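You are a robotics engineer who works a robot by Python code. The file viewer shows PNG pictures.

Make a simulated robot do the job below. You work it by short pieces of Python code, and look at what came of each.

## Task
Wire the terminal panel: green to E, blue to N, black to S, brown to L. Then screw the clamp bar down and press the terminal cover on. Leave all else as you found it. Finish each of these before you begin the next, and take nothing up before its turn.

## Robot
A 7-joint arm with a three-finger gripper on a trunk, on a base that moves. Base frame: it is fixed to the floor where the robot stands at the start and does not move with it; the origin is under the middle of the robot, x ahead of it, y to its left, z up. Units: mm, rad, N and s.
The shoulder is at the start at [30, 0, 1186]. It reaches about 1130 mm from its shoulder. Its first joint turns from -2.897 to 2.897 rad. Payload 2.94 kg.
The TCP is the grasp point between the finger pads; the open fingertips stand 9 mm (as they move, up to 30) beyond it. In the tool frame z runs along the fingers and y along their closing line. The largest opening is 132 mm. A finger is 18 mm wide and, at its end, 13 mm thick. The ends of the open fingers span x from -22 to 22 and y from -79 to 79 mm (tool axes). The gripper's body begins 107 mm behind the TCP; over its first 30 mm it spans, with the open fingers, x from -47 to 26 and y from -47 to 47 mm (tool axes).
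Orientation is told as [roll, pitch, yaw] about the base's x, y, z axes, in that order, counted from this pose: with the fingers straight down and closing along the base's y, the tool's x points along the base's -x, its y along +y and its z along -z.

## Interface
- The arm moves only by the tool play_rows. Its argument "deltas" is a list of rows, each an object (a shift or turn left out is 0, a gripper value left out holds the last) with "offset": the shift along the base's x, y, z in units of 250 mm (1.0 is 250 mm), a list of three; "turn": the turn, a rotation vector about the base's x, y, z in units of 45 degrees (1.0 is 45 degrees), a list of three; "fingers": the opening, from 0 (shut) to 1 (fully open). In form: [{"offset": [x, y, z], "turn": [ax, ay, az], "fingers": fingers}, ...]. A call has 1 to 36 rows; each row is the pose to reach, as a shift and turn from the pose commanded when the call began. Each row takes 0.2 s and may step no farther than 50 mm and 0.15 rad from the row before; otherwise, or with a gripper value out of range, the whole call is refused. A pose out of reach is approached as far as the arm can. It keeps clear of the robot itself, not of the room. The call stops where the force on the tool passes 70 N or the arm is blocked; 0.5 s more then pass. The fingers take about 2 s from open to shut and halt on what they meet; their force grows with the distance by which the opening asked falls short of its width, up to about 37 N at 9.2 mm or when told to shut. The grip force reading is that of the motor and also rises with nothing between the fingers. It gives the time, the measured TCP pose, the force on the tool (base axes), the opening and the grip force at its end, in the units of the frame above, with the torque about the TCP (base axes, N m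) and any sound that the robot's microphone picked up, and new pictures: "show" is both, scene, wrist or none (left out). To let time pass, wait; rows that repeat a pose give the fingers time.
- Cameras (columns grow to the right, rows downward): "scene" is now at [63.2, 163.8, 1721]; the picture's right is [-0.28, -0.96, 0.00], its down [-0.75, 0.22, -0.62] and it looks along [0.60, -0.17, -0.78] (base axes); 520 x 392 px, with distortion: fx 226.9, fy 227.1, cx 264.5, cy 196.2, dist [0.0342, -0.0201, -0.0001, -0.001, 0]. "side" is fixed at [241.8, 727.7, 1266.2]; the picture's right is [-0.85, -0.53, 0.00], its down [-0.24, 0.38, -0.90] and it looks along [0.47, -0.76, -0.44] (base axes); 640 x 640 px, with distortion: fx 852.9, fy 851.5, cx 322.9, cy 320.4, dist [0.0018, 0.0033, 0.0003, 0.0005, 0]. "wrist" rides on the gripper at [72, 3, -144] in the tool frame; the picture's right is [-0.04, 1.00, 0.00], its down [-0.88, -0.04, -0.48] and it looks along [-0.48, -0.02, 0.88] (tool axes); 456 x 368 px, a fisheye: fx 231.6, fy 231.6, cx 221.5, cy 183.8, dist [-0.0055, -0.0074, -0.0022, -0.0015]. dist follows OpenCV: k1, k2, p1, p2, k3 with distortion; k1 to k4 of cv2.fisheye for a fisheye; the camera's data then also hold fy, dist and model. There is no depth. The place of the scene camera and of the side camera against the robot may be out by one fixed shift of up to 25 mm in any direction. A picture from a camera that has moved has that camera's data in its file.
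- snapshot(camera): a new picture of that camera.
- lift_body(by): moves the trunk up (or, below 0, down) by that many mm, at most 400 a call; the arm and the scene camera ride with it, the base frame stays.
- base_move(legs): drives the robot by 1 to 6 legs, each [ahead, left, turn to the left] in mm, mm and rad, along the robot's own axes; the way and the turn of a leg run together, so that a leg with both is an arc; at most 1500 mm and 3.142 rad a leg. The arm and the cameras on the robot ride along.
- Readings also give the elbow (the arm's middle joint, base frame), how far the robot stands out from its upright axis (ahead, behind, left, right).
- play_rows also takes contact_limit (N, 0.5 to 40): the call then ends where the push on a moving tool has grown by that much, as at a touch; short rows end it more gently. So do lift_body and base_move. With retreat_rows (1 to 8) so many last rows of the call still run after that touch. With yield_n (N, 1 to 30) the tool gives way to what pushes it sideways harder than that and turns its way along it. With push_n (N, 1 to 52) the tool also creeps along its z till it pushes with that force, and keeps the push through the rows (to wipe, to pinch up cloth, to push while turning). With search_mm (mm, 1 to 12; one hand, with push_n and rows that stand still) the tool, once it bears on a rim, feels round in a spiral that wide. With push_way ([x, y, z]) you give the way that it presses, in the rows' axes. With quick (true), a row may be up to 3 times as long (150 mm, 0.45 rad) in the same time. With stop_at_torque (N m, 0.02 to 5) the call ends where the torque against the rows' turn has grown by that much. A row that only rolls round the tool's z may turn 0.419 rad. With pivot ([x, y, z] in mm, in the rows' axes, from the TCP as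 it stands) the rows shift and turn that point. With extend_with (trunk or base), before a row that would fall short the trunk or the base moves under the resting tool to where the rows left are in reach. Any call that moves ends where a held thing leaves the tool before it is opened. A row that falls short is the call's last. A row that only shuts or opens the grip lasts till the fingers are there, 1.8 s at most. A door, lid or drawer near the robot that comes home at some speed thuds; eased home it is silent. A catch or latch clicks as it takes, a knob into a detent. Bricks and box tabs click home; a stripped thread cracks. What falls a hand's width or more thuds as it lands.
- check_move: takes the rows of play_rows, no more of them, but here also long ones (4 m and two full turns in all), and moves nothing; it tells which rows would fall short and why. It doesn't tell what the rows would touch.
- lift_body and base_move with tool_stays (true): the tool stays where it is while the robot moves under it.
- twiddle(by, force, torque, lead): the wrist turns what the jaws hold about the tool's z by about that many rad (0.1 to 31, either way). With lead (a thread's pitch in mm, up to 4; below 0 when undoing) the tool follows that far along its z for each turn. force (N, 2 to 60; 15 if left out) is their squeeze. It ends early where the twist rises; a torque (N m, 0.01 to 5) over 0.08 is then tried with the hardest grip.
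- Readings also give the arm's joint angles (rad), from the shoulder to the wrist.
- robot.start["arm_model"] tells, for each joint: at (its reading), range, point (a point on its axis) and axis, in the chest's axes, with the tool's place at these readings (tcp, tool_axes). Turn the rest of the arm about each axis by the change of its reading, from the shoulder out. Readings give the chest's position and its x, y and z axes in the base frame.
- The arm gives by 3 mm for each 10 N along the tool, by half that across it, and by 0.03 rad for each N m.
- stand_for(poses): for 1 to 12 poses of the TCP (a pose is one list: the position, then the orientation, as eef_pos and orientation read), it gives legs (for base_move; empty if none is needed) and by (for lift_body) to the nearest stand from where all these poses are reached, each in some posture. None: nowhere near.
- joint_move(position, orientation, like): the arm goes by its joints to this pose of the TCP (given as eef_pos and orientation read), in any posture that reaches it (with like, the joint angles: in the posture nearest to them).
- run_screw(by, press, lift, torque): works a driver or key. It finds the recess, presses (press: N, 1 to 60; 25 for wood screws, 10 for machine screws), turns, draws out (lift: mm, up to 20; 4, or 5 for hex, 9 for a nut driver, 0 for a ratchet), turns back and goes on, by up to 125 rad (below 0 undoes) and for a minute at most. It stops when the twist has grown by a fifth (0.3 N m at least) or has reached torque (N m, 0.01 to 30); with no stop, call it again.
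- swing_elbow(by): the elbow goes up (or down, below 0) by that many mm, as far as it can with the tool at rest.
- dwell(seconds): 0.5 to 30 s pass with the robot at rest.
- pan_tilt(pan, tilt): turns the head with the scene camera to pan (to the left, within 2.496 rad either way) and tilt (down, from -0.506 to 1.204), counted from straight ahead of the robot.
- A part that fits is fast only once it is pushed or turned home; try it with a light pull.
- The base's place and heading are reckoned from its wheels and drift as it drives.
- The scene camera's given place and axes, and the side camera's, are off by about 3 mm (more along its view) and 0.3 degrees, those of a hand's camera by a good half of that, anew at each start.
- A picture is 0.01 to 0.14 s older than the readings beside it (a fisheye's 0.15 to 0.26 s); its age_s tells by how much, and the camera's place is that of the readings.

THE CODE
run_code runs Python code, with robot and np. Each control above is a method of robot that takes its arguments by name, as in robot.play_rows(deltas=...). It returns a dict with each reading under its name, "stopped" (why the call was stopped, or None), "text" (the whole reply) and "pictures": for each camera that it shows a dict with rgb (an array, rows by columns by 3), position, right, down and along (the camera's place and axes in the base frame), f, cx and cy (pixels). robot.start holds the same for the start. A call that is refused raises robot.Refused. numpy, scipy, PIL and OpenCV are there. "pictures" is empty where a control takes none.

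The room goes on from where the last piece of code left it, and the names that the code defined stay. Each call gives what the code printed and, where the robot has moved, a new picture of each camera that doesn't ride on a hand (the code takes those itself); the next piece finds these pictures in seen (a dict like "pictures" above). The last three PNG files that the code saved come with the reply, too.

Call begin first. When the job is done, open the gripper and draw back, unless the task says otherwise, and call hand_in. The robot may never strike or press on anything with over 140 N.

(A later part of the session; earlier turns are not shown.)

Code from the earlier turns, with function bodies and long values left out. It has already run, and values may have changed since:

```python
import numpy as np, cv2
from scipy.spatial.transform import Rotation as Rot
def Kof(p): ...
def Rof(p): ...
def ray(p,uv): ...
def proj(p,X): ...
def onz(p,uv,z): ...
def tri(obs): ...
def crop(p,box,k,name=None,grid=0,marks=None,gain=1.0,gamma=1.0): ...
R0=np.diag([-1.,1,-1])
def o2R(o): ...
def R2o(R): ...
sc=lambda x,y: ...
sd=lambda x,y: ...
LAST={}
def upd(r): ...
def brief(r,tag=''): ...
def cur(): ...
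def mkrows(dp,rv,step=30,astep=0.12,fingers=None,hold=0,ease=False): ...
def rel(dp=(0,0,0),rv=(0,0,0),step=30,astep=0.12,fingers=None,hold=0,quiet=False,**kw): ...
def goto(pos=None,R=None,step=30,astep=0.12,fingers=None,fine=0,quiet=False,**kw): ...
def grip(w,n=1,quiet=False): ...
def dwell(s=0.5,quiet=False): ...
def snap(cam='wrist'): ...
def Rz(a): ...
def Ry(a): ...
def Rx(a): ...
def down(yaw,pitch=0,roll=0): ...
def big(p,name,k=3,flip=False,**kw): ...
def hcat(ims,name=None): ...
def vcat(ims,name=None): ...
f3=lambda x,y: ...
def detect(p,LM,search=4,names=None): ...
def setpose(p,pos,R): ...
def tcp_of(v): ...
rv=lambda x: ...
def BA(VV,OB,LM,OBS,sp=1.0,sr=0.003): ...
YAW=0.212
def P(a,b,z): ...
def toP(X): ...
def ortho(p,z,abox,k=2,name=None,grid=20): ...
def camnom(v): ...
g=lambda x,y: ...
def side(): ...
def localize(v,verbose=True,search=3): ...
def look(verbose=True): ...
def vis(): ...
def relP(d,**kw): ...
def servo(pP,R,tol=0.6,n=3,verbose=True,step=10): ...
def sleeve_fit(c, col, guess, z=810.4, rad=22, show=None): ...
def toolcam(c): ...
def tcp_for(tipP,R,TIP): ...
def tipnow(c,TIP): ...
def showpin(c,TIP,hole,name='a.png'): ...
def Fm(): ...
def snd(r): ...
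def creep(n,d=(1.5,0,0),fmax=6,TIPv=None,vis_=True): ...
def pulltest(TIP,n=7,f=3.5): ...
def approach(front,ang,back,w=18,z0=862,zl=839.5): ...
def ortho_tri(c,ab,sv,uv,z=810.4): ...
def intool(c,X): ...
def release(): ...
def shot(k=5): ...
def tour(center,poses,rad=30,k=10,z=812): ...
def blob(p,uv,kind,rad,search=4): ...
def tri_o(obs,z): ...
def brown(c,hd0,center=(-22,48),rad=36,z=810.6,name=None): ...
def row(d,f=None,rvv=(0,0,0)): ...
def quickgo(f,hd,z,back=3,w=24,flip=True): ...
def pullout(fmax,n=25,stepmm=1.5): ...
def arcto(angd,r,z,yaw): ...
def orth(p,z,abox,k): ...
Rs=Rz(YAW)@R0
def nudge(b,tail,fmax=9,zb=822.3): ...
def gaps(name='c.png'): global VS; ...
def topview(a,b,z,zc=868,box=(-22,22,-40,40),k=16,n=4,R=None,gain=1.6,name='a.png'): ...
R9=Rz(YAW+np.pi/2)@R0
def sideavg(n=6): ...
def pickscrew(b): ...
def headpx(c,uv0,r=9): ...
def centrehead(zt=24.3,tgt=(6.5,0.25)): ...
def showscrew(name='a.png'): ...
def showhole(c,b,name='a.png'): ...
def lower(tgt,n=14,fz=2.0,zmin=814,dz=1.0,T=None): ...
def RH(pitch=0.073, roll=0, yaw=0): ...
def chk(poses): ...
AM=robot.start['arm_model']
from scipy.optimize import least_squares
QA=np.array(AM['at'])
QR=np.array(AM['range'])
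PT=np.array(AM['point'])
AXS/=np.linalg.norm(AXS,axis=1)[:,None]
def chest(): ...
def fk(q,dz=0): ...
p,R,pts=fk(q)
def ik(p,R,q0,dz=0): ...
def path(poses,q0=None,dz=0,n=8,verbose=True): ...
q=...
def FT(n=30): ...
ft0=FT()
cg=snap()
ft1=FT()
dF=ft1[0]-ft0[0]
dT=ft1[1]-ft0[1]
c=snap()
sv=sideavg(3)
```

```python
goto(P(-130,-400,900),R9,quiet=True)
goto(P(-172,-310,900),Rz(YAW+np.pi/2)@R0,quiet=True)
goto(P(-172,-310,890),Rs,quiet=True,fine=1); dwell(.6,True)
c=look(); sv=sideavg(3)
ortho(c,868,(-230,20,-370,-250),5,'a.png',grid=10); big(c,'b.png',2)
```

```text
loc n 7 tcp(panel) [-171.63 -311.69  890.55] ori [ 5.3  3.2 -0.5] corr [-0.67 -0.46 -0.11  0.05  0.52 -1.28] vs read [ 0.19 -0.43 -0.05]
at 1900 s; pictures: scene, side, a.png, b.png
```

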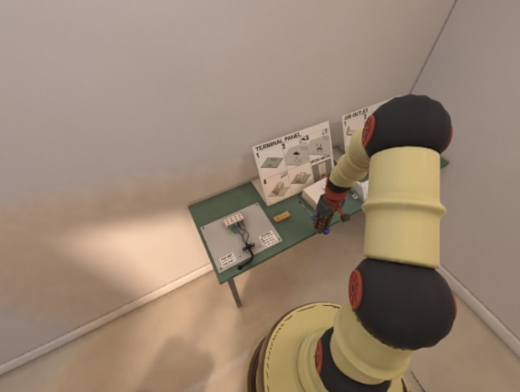

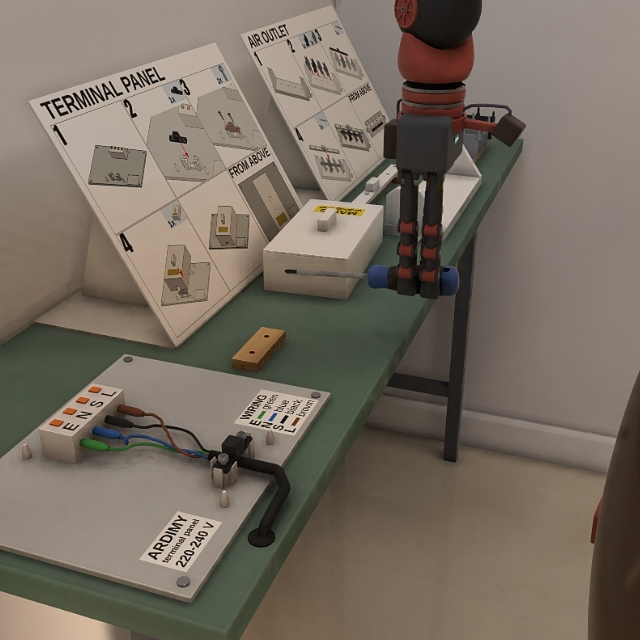

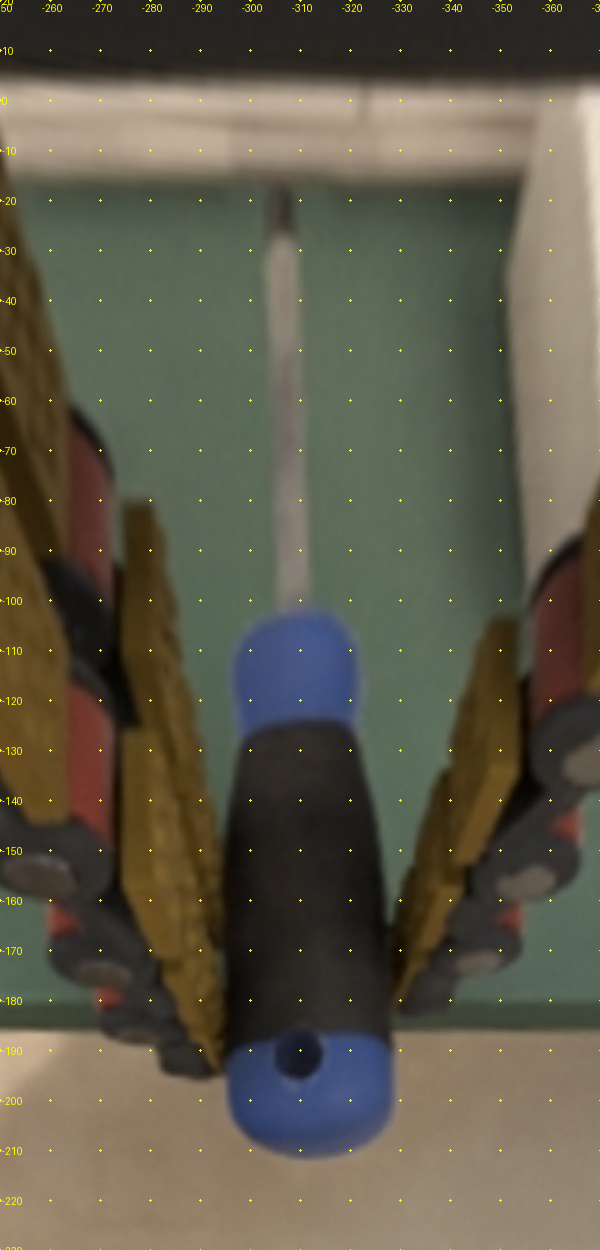

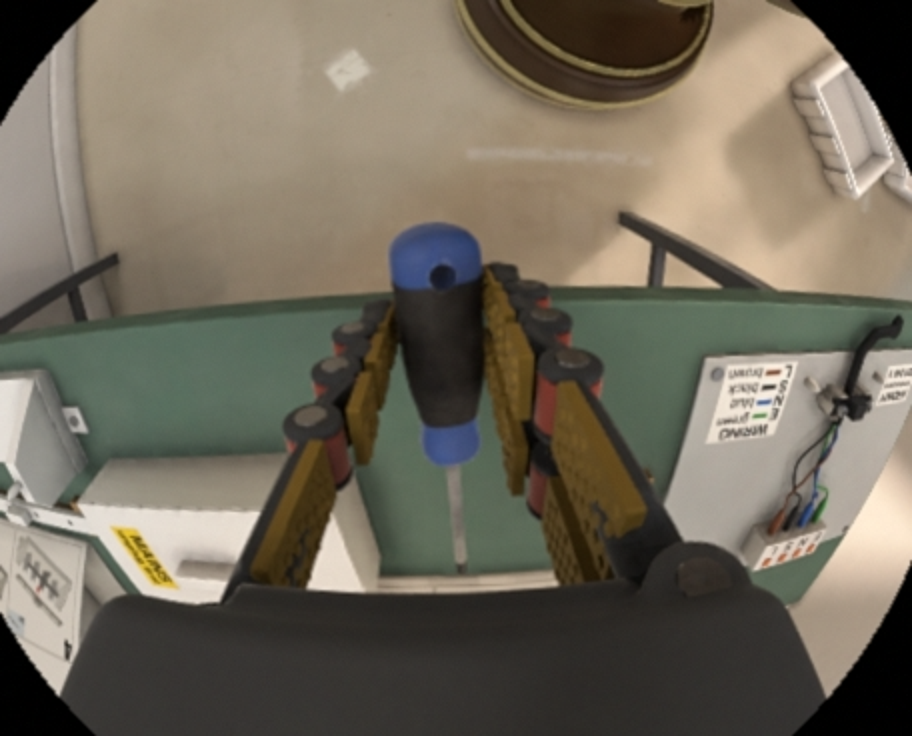

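```python
goto(P(-172.5,-310,842),Rz(YAW-0.032)@R0,quiet=True,step=8,fine=1); print(Fm())
for i in range(12):
    rel((0,0,-1),quiet=True); F=Fm(); print(toP(cur()[0]),F,LAST['torque'])
    if F[2]>1.0: break
sv=sideavg(3); u=proj(sv,P(-110,-310,815)); crop(sv,(u[0]-110,u[1]-50,u[0]+110,u[1]+40),6,'a.png',gain=1.5)
```

```text
[ 0.24  0.1  -0.72]
[-173.43 -310.2   841.6 ] [-0.1   0.11 -0.64] [-0.03, 0.04, 0.02]
[-174.3  -310.93  840.  ] [-0.03  0.18 -1.  ] [-0.02, 0.03, 0.0]
[-173.41 -310.1   839.9 ] [ 0.31  0.08 -0.75] [0.0, 0.08, -0.02]
[-174.33 -310.1   839.6 ] [ 0.15 -0.02 -0.73] [0.01, 0.01, -0.02]
[-176.06 -310.55  838.1 ] [-0.2   0.49 -1.2 ] [-0.03, 0.06, 0.02]
[-175.92 -310.38  836.3 ] [ 0.01 -0.36 -0.89] [-0.03, 0.04, 0.05]
[-175.01 -310.88  835.7 ] [-0.36 -0.04 -0.96] [0.0, -0.01, -0.04]
[-175.49 -310.26  835.  ] [-0.49 -0.06  0.47] [0.0, 0.0, 0.0]
[-175.63 -310.44  834.7 ] [-0.51  0.84  3.56] [0.09, -0.17, 0.04]
at 1912 s; pictures: scene, side, a.png
```

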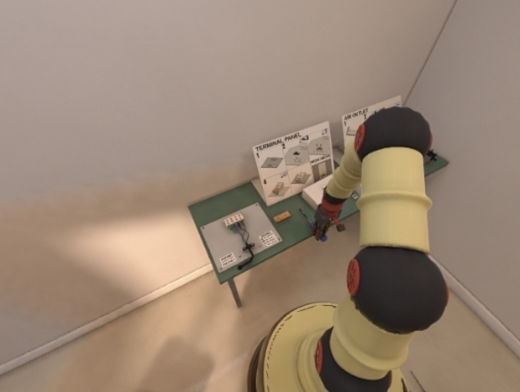

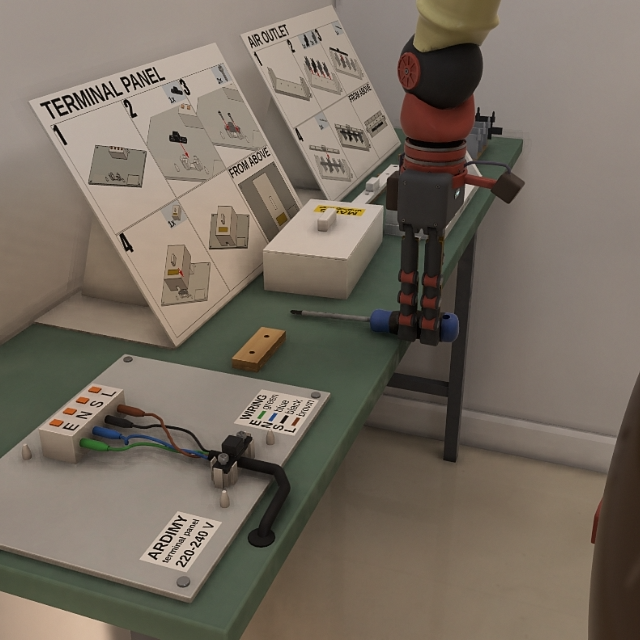

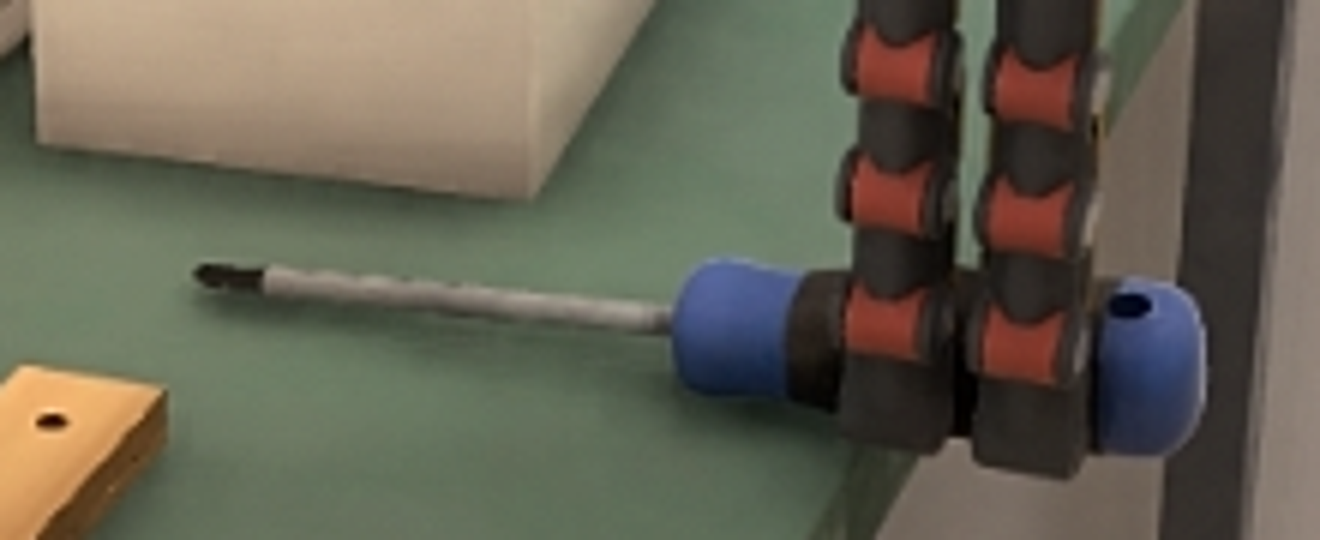

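```python
rel((0,0,0.8),quiet=True); print(Fm())
grip(37.5,1); dwell(1,True); s1=side(); c1=snap()
grip(50,1); dwell(1.5,True); s2=side(); c2=snap()
bx=(u[0]-110,u[1]-35,u[0]+110,u[1]+35)
vcat([crop(s1,bx,5,gain=1.5),crop(s2,bx,5,gain=1.5)],'a.png')
hcat([crop(c1,(170,90,280,290),4,gain=1.4),crop(c2,(170,90,280,290),4,gain=1.4)],'b.png')
```

```text
[-0.41  0.95  2.14]
 t 1913.2 pos [598.7, -77.2, 833.3] ori [-0.005, -0.005, 0.179] F [-0.2, -0.6, 0.0] T [0.01, -0.02, 0.01] w 37.0 gf 0.1 stop None ['mean force: [-0.49, 0.77, 0.87]', "joints allow a turn about the tool's z of: [3.491, -2.269]"]
 t 1915.2 pos [598.6, -77.6, 833.8] ori [-0.003, -0.003, 0.179] F [0.1, 0.4, -0.2] T [0.0, 0.02, 0.0] w 49.0 gf 0.2 stop None ['mean force: [-0.01, 0.08, 0.19]', "joints allow a turn about the tool's z of: [3.491, -2.269]"]
at 1917 s; pictures: scene, side, a.png, b.png
```

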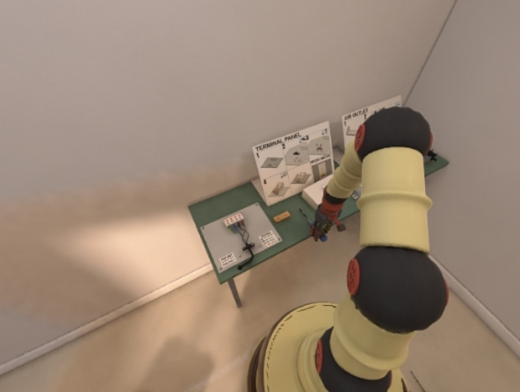

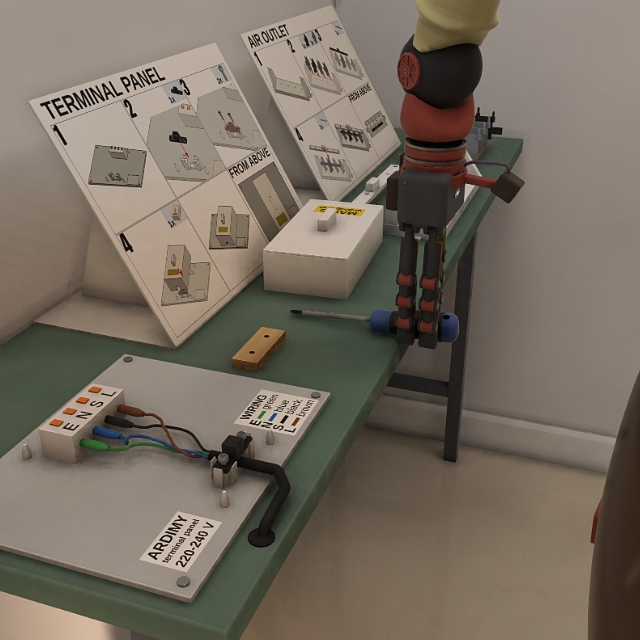

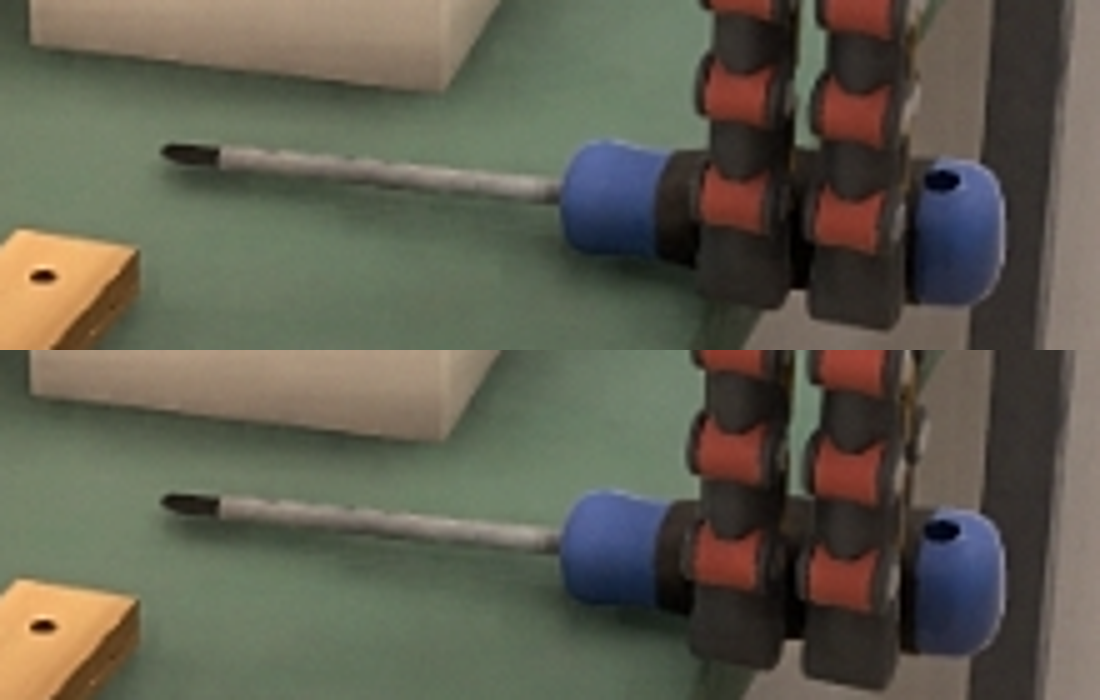

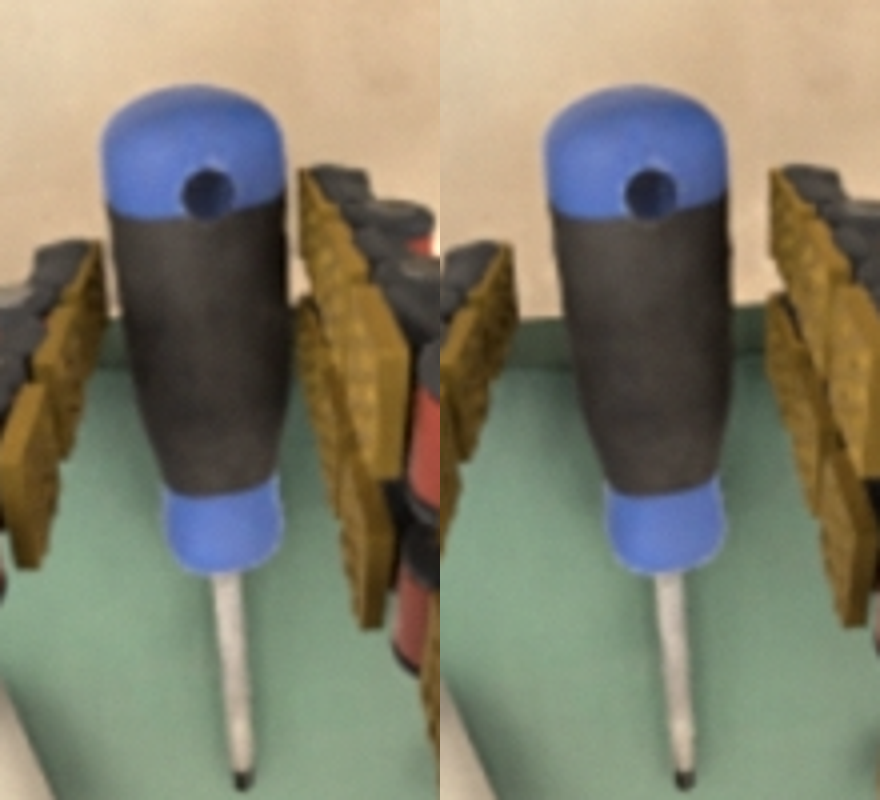

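```python
rel((0,0,50),step=6,quiet=True); print(Fm())
goto(P(-110,-310,930),Rs,quiet=True); dwell(.6,True); e1=look(); print(toP(e1['position']))
sv=sideavg(); 
crop(sv,(280,295,470,350),9,'c.png',gain=1.5,grid=10)
hcat([ortho(e1,818,(-230,10,-350,-270),5,grid=10),ortho(e1,805,(-230,10,-350,-270),5,grid=10)],'a.png')
# plan
qd=path([(P(-200,-310,1000),Rz(YAW-0.7)@R0)])
qh,e=ik(P(-270,-310,900),RH(0.073),np.array([1.1,0.6,1.2,1.5,1.9,1.5,-0.15])); print(qh.round(2),e)
JP=[fk(qd+(qh-qd)*s) for s in np.linspace(0,1,7)]
for p,R,pts in JP: print(toP(p).round(),(R[:,2]@Rz(YAW)).round(2),toP(pts[5]).round())
```

```text
[-0.02 -0.25 -0.14]
loc n 8 tcp(panel) [-109.82 -308.36  925.95] ori [-4.5 10.1 -5.6] corr [ 0.01 -0.8   0.06  0.01  0.36 -1.76] vs read [ 0.13  0.15 -0.65]
[-178.25 -302.91 1067.7 ]
[ 0.49  0.07  0.57  1.84  0.    0.66 -0.01] err 0.0 J4,J6 at [-417. -124. 1568.] [-200. -310. 1268.]
[ 1.29  0.46  1.18  1.63  1.65  1.51 -0.13] 0.00016519866539220008
[-200. -310. 1000.] [ 0.  0. -1.] [-200. -310. 1268.]
[-252. -267.  947.] [-0.02  0.31 -0.95] [-247. -351. 1201.]
[-272. -223.  920.] [ 0.12  0.58 -0.81] [-303. -378. 1136.]
[-265. -199.  911.] [ 0.37  0.7  -0.61] [-366. -387. 1074.]
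[-250. -208.  912.] [ 0.67  0.63 -0.39] [-429. -378. 1017.]
[-246. -250.  910.] [ 0.9   0.38 -0.2 ] [-487. -352.  965.]
[-270. -310.  900.] [ 1.   -0.   -0.07] [-537. -310.  920.]
at 1921 s; pictures: scene, side, c.png, a.png
```

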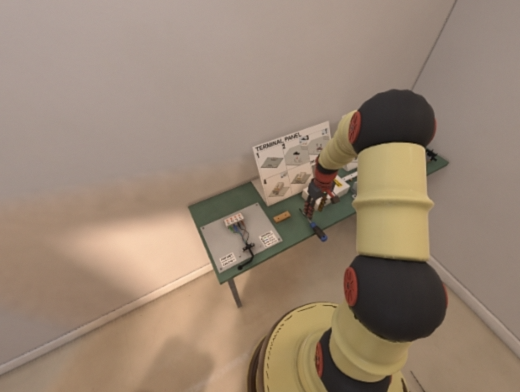

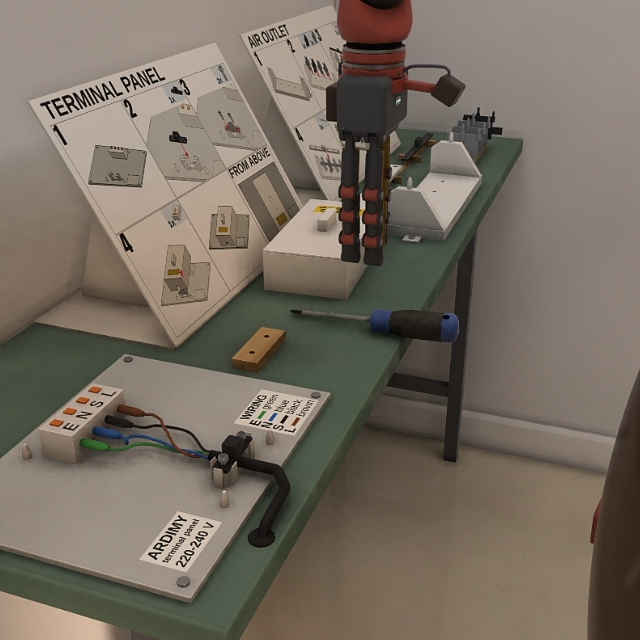

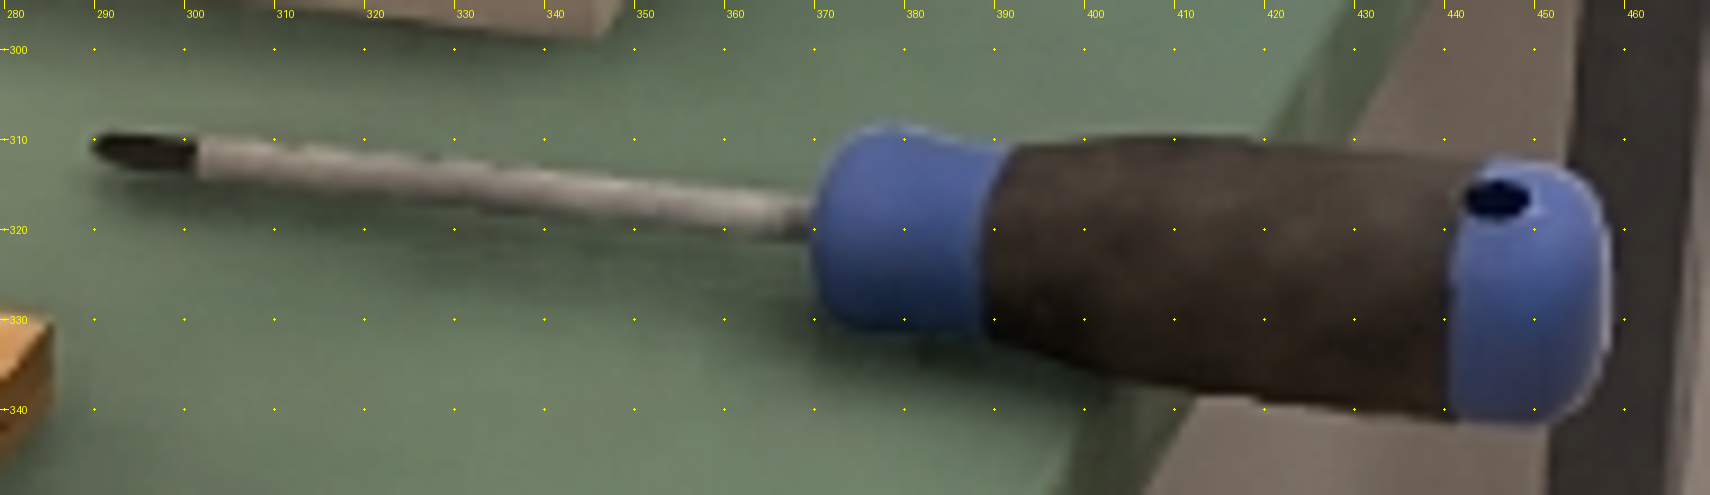

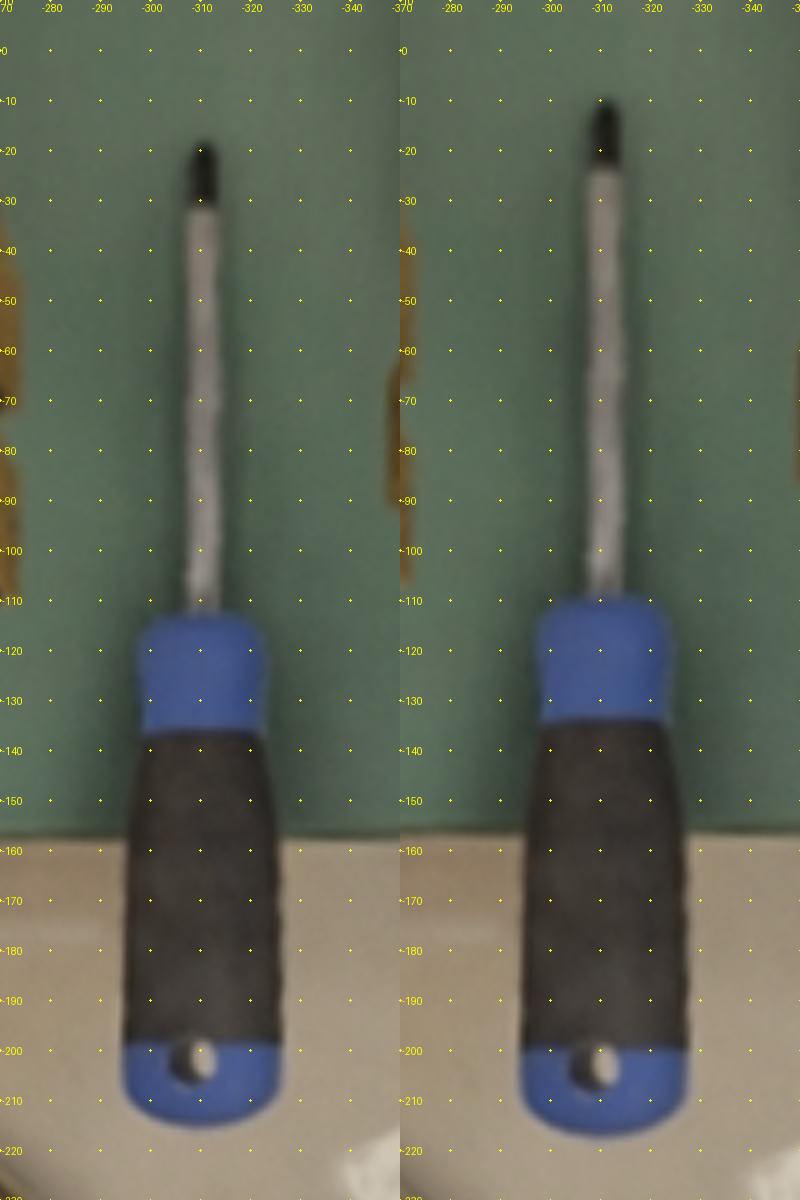

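```python
def onb(p,uv,b):
    o=toP(p['position']); d=ray(p,uv)@Rz(YAW); return o+d*(b-o[1])/d[1]
for uv in [(289.7,311),(303,312.1),(366,318.2),(378,319.8),(420,324.45),(442,326.6),(458.3,327.5)]: print(onb(sv,uv,-310.6))
def follow(poses,step=30,astep=0.1,**kw):
    """Cartesian rows through a list of poses"""
    for p,R in poses: goto(p,R,step=step,astep=astep,quiet=True,**kw); 
    print(toP(cur()[0]),LAST['joint angles'],LAST['stopped'])
goto(P(-200,-310,1000),Rz(YAW-0.7)@R0,quiet=True); print(LAST['joint angles'])
qd=np.array(LAST['joint angles'])
JP=[fk(qd+(qh-qd)*s) for s in np.linspace(0,1,7)][1:]
SW=[(P(-200-70*s,-310,1000-80*s),j[1]) for s,j in zip(np.linspace(0,1,7)[1:],JP)]
path(SW,n=3); chk(SW)
```

```text
[[-948499.34  674313.12 2451075.65]
 [  -1219.32    -310.6      401.57]]
[[-990839.91  670122.74 2443439.15]
 [  -1219.32    -310.6      401.57]]
[[-1262451.99   653409.48  2410776.25]
 [   -1219.32     -310.6       401.57]]
[[-1333170.24   650891.57  2403689.59]
 [   -1219.32     -310.6       401.57]]
[[-1657954.96   642916.51  2388251.78]
 [   -1219.32     -310.6       401.57]]
[[-1899852.15   639349.29  2384132.25]
 [   -1219.32     -310.6       401.57]]
[[-2127811.26   636761.37  2385875.01]
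 [   -1219.32     -310.6       401.57]]
[0.492, 0.066, 0.569, 1.841, 0.002, 0.66, -0.016]
[0.62 0.23 0.53 1.71 0.25 0.93 0.01] err 0.0 J4,J6 at [-400. -180. 1541.] [-208. -393. 1241.]
[0.77 0.37 0.53 1.64 0.48 1.12 0.05] err 0.0 J4,J6 at [-404. -239. 1506.] [-256. -464. 1190.]
[0.93 0.47 0.56 1.63 0.73 1.25 0.08] err 0.0 J4,J6 at [-429. -290. 1470.] [-336. -497. 1123.]
[1.08 0.53 0.64 1.68 1.   1.32 0.04] err 0.0 J4,J6 at [-469. -326. 1435.] [-426. -479. 1052.]
[ 1.21  0.56  0.75  1.77  1.3   1.38 -0.06] err 0.0 J4,J6 at [-510. -346. 1397.] [-500. -412.  988.]
[ 1.29  0.6   0.89  1.86  1.65  1.51 -0.21] err 0.0 J4,J6 at [-534. -356. 1352.] [-537. -310.  939.]
every row is in reach
at 1923 s; pictures: scene, side
```

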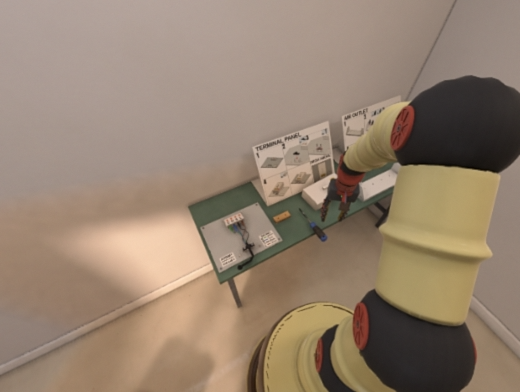

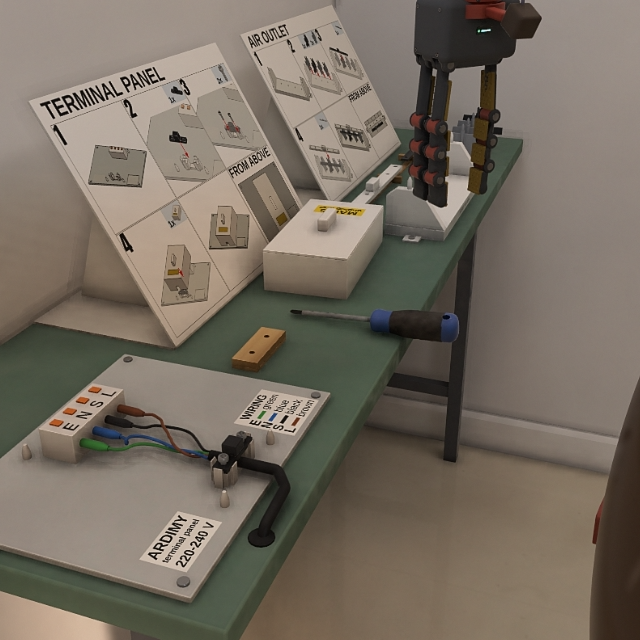

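```python
def onb(p,uv,b):
    o,d=ray(p,uv); o=toP(o); d=d@Rz(YAW); return o+d*(b-o[1])/d[1]
for uv in [(289.7,311),(303,312.1),(366,318.2),(378,319.8),(420,324.45),(442,326.6),(458.3,327.5)]: print(onb(sv,uv,-310.6))
follow(SW); dwell(.5,True); print(LAST['text'])
c=snap(); big(c,'a.png',2)
```

```text
[ -10.85 -310.6   805.11]
[ -28.07 -310.6   806.51]
[-107.02 -310.6   811.8 ]
[-121.62 -310.6   812.21]
[-171.57 -310.6   814.82]
[-197.05 -310.6   816.51]
[-215.58 -310.6   818.62]
[-270.89 -311.52  920.3 ] [1.29, 0.621, 0.888, 1.852, 1.646, 1.515, -0.216] None
time_s: 1932.8
eef_pos: [506.0, -96.9, 920.3]
orientation: [-0.061, 1.5, -2.989]
force: [0.1, 0.1, 0.6]
mean force: [-0.14, 0.0, 0.18]
torque: [0.01, -0.01, 0.02]
grip_width: 49.0
gripper_force: 0.1
joint angles: [1.29, 0.621, 0.888, 1.852, 1.644, 1.515, -0.216]
elbow: [257.9, -199.1, 1353.5]
trunk travel left (down, up): [-262.0, 278.0]
robot x, y, heading: [127.6, 146.3, -0.007]
stands out: [416.0, 295.0, 270.0, 423.0]
chest position: [131.1, 141.3, 1198.6]
chest axes: [[1.0, -0.0051, -0.0019], [0.0051, 1.0, 0.0025], [0.0019, -0.0025, 1.0]]
head pan, tilt: [-0.279, 0.895]
at 1933 s; pictures: scene, side, a.png
```

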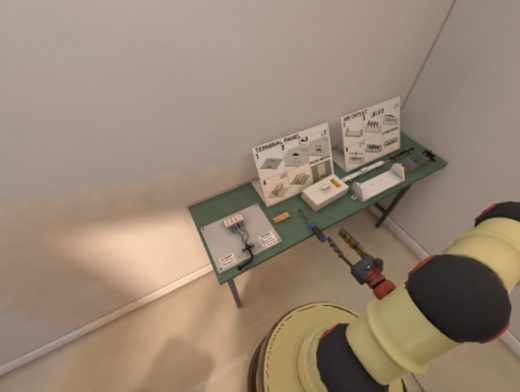

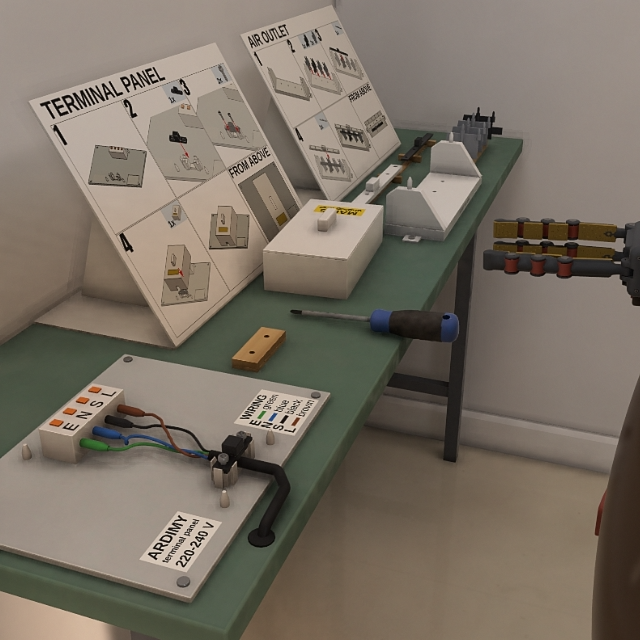

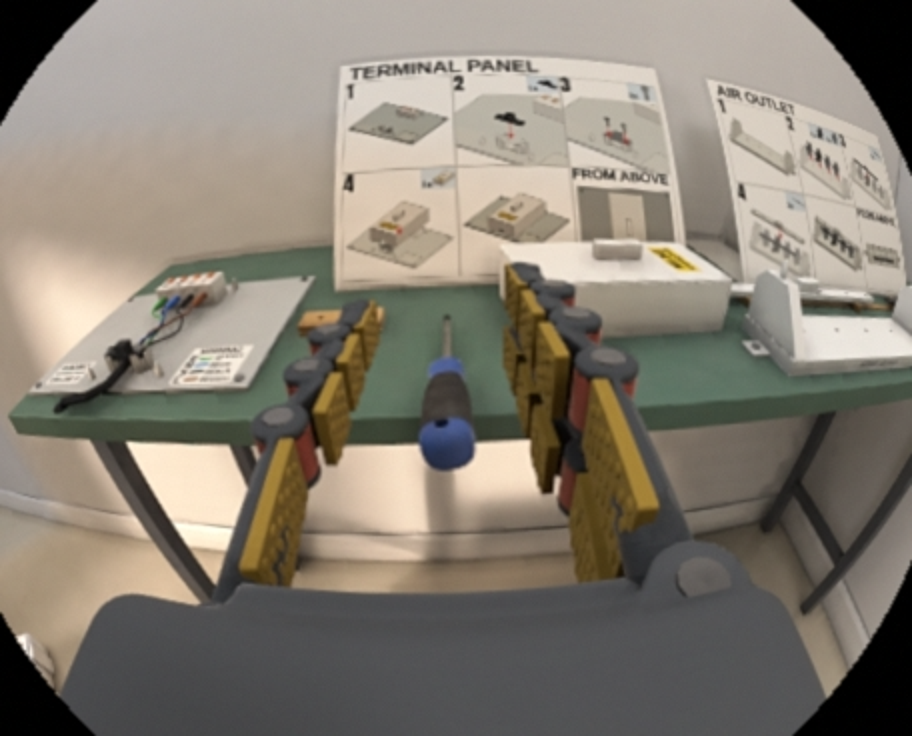

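```python
Rh=RH(0.061)
def axp(a): return P(a,-310.6,815.8-(a+186)*0.061)
goto(axp(-262),Rh,quiet=True,step=15,fine=2); dwell(.6,True); print(toP(cur()[0]),LAST['joint angles'],Fm())
def showline(name='a.png'):
    c=snap(); sv=sideavg(3); p,R=cur()
    ax=[p+R@[0,0.25,z] for z in (-30,0,28,60,100,140,175,220)]
    fg=[p+R@[x,-LAST['grip_width']/2-13,z] for x in (-9,9) for z in (26,0)]
    hcat([crop(sv,(280,270,600,380),4,gain=1.5,marks=proj(sv,ax+fg)),crop(c,(170,70,270,250),4,gain=1.3,marks=proj(toolcam(c),[np.array([0,0.25,z]) for z in (-30,0,28,60,100,140,175,220)]))],name)
    return c,sv
c,sv=showline()
```

```text
[-261.41 -310.7   820.7 ] [1.26, 0.883, 0.929, 1.613, 1.681, 1.545, -0.288] [-0.33  0.22 -0.41]
at 1937 s; pictures: scene, side, a.png
```

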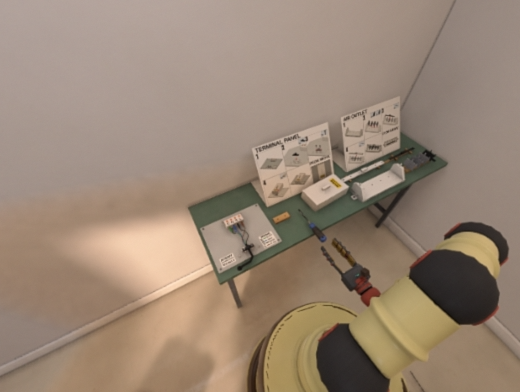

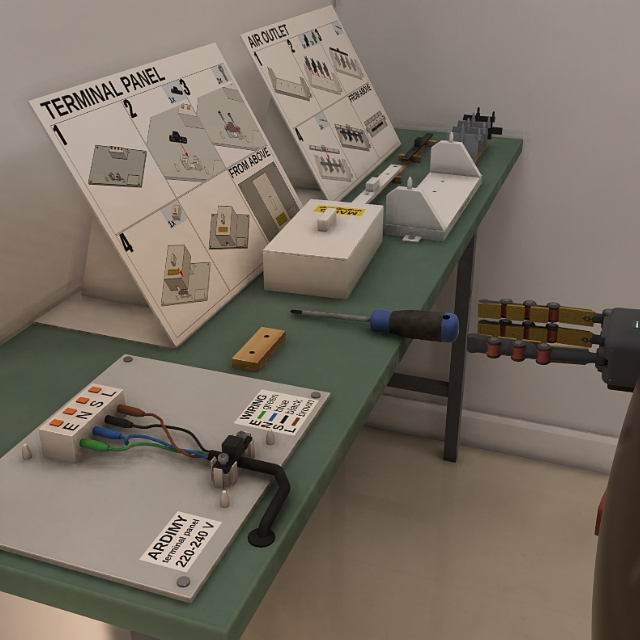

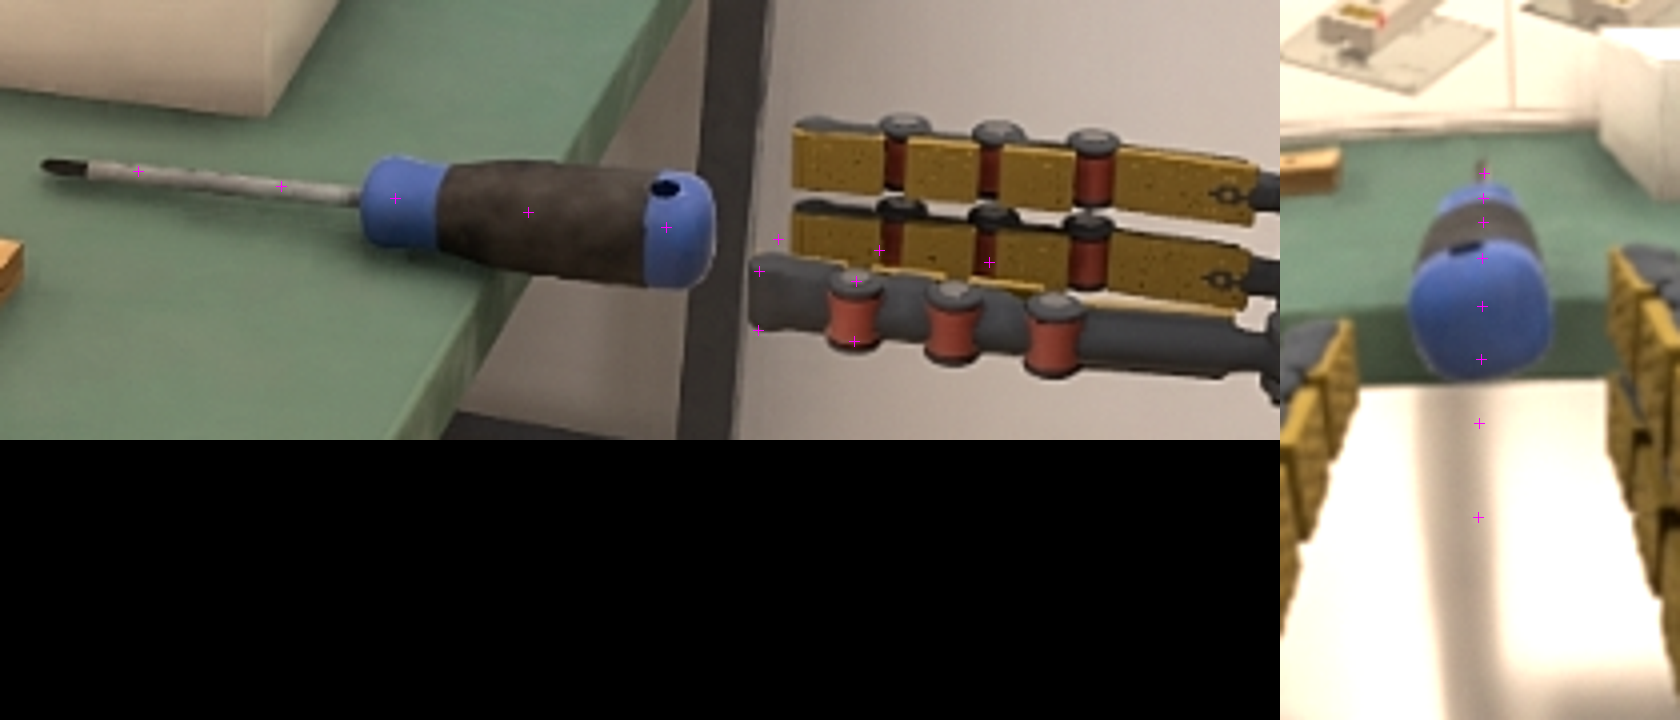

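```python
goto(axp(-200),Rh,quiet=True,step=8,fine=1); print(Fm())
r=goto(axp(-187),Rh,step=2,contact_limit=3); dwell(.5,True); print(toP(cur()[0]),Fm())
goto(axp(-187),Rh,step=1,fine=2,quiet=True); print(toP(cur()[0]),Fm(),Rot.from_matrix(cur()[1]@Rh.T).as_rotvec()*1000)
c,sv=showline()
```

```text
[-0.28 -0.13 -0.07]
 t 1942.0 pos [589.0, -78.9, 815.7] ori [-0.013, 1.51, -2.947] F [0.3, -0.2, -0.6] T [-0.02, 0.01, 0.04] w 49.0 gf 0.1 stop None ["joints allow a turn about the tool's z of: [3.316, -2.967]"]
[-186.06 -311.37  815.7 ] [-0.47 -0.01  0.4 ]
[-187.65 -310.2   815.7 ] [0.42 0.13 0.38] [-0.61 -0.34  2.61]
at 1946 s; pictures: scene, side, a.png
```

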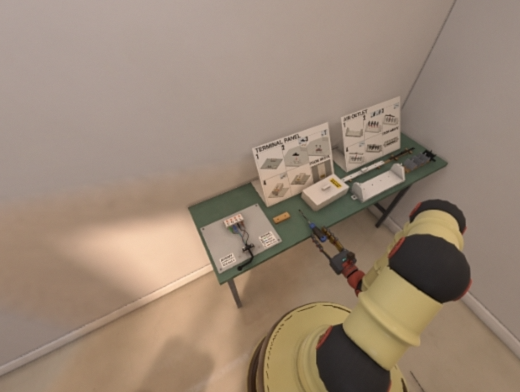

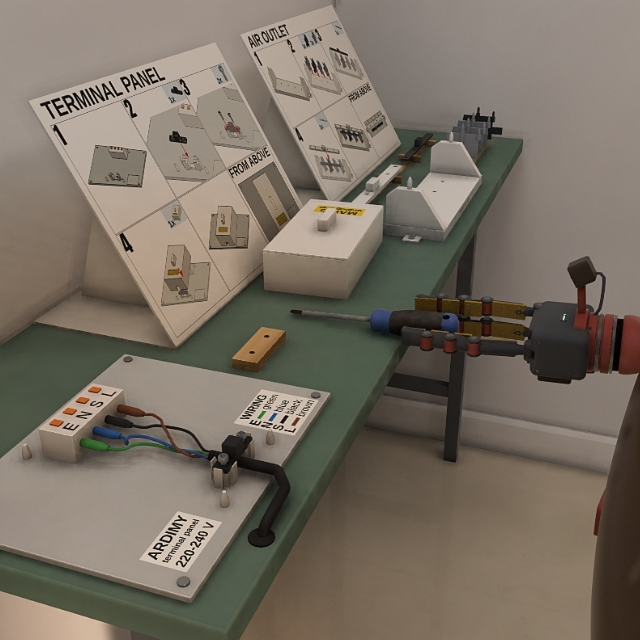

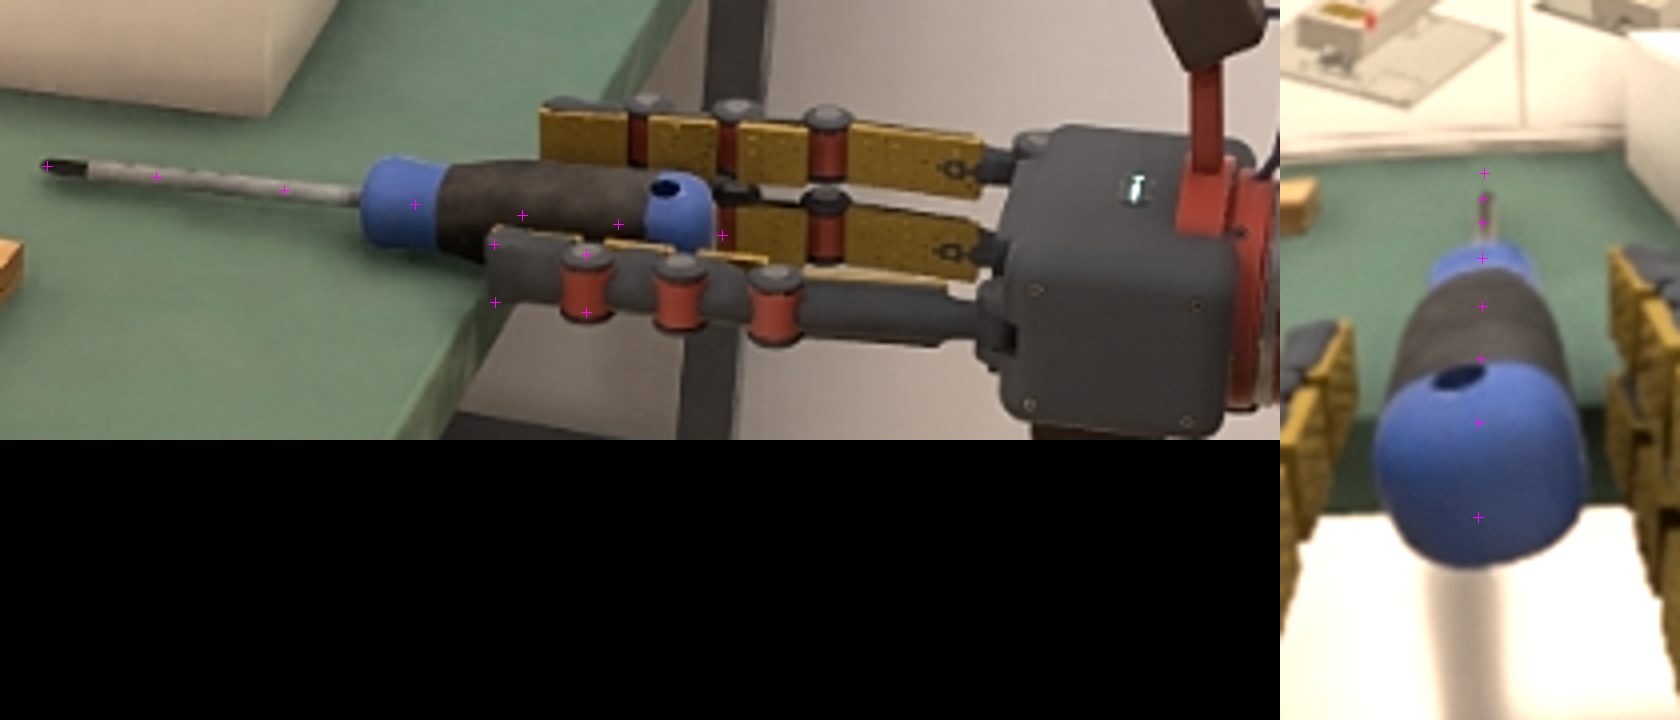

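```python
PH=cur()
grip(39,1); grip(0,3); print(Fm()); c1=snap()
rel((0,0,25),step=3); dwell(.6,True); print(Fm())
c,sv=showline()
hcat([crop(x,(195,100,245,220),8,gain=1.3,marks=proj(toolcam(x),[np.array([0,0.25,z]) for z in (-30,0,28,60,100,140,177)])) for x in (c1,c)],'b.png')
```

```text
t 1946.4 pos [586.8, -78.9, 816.1] ori [-0.011, 1.509, -2.937] F [-0.2, 0.8, -0.1] T [0.03, 0.01, -0.01] w 39.4 gf 0.4 stop None ['mean force: [0.11, -0.09, 0.0]', "joints allow a turn about the tool's z of: [3.316, -2.967]"]
 t 1947.8 pos [587.5, -77.8, 816.3] ori [-0.027, 1.509, -2.954] F [0.6, 0.1, 0.1] T [0.01, -0.01, 0.0] w 32.5 gf 37.0 stop None ['mean force: [0.07, 0.06, -0.01]', "joints allow a turn about the tool's z of: [3.316, -2.967]"]
[ 0.26 -0.11 -0.17]
 t 1950.4 pos [587.5, -77.4, 840.6] ori [-0.022, 1.506, -2.948] F [0.4, -0.5, -0.6] T [-0.02, 0.05, -0.01] w 32.5 gf 37.1 stop None ["joints allow a turn about the tool's z of: [3.316, -2.967]"]
[-0.    0.07 -0.8 ]
at 1952 s; pictures: scene, side, a.png, b.png
```

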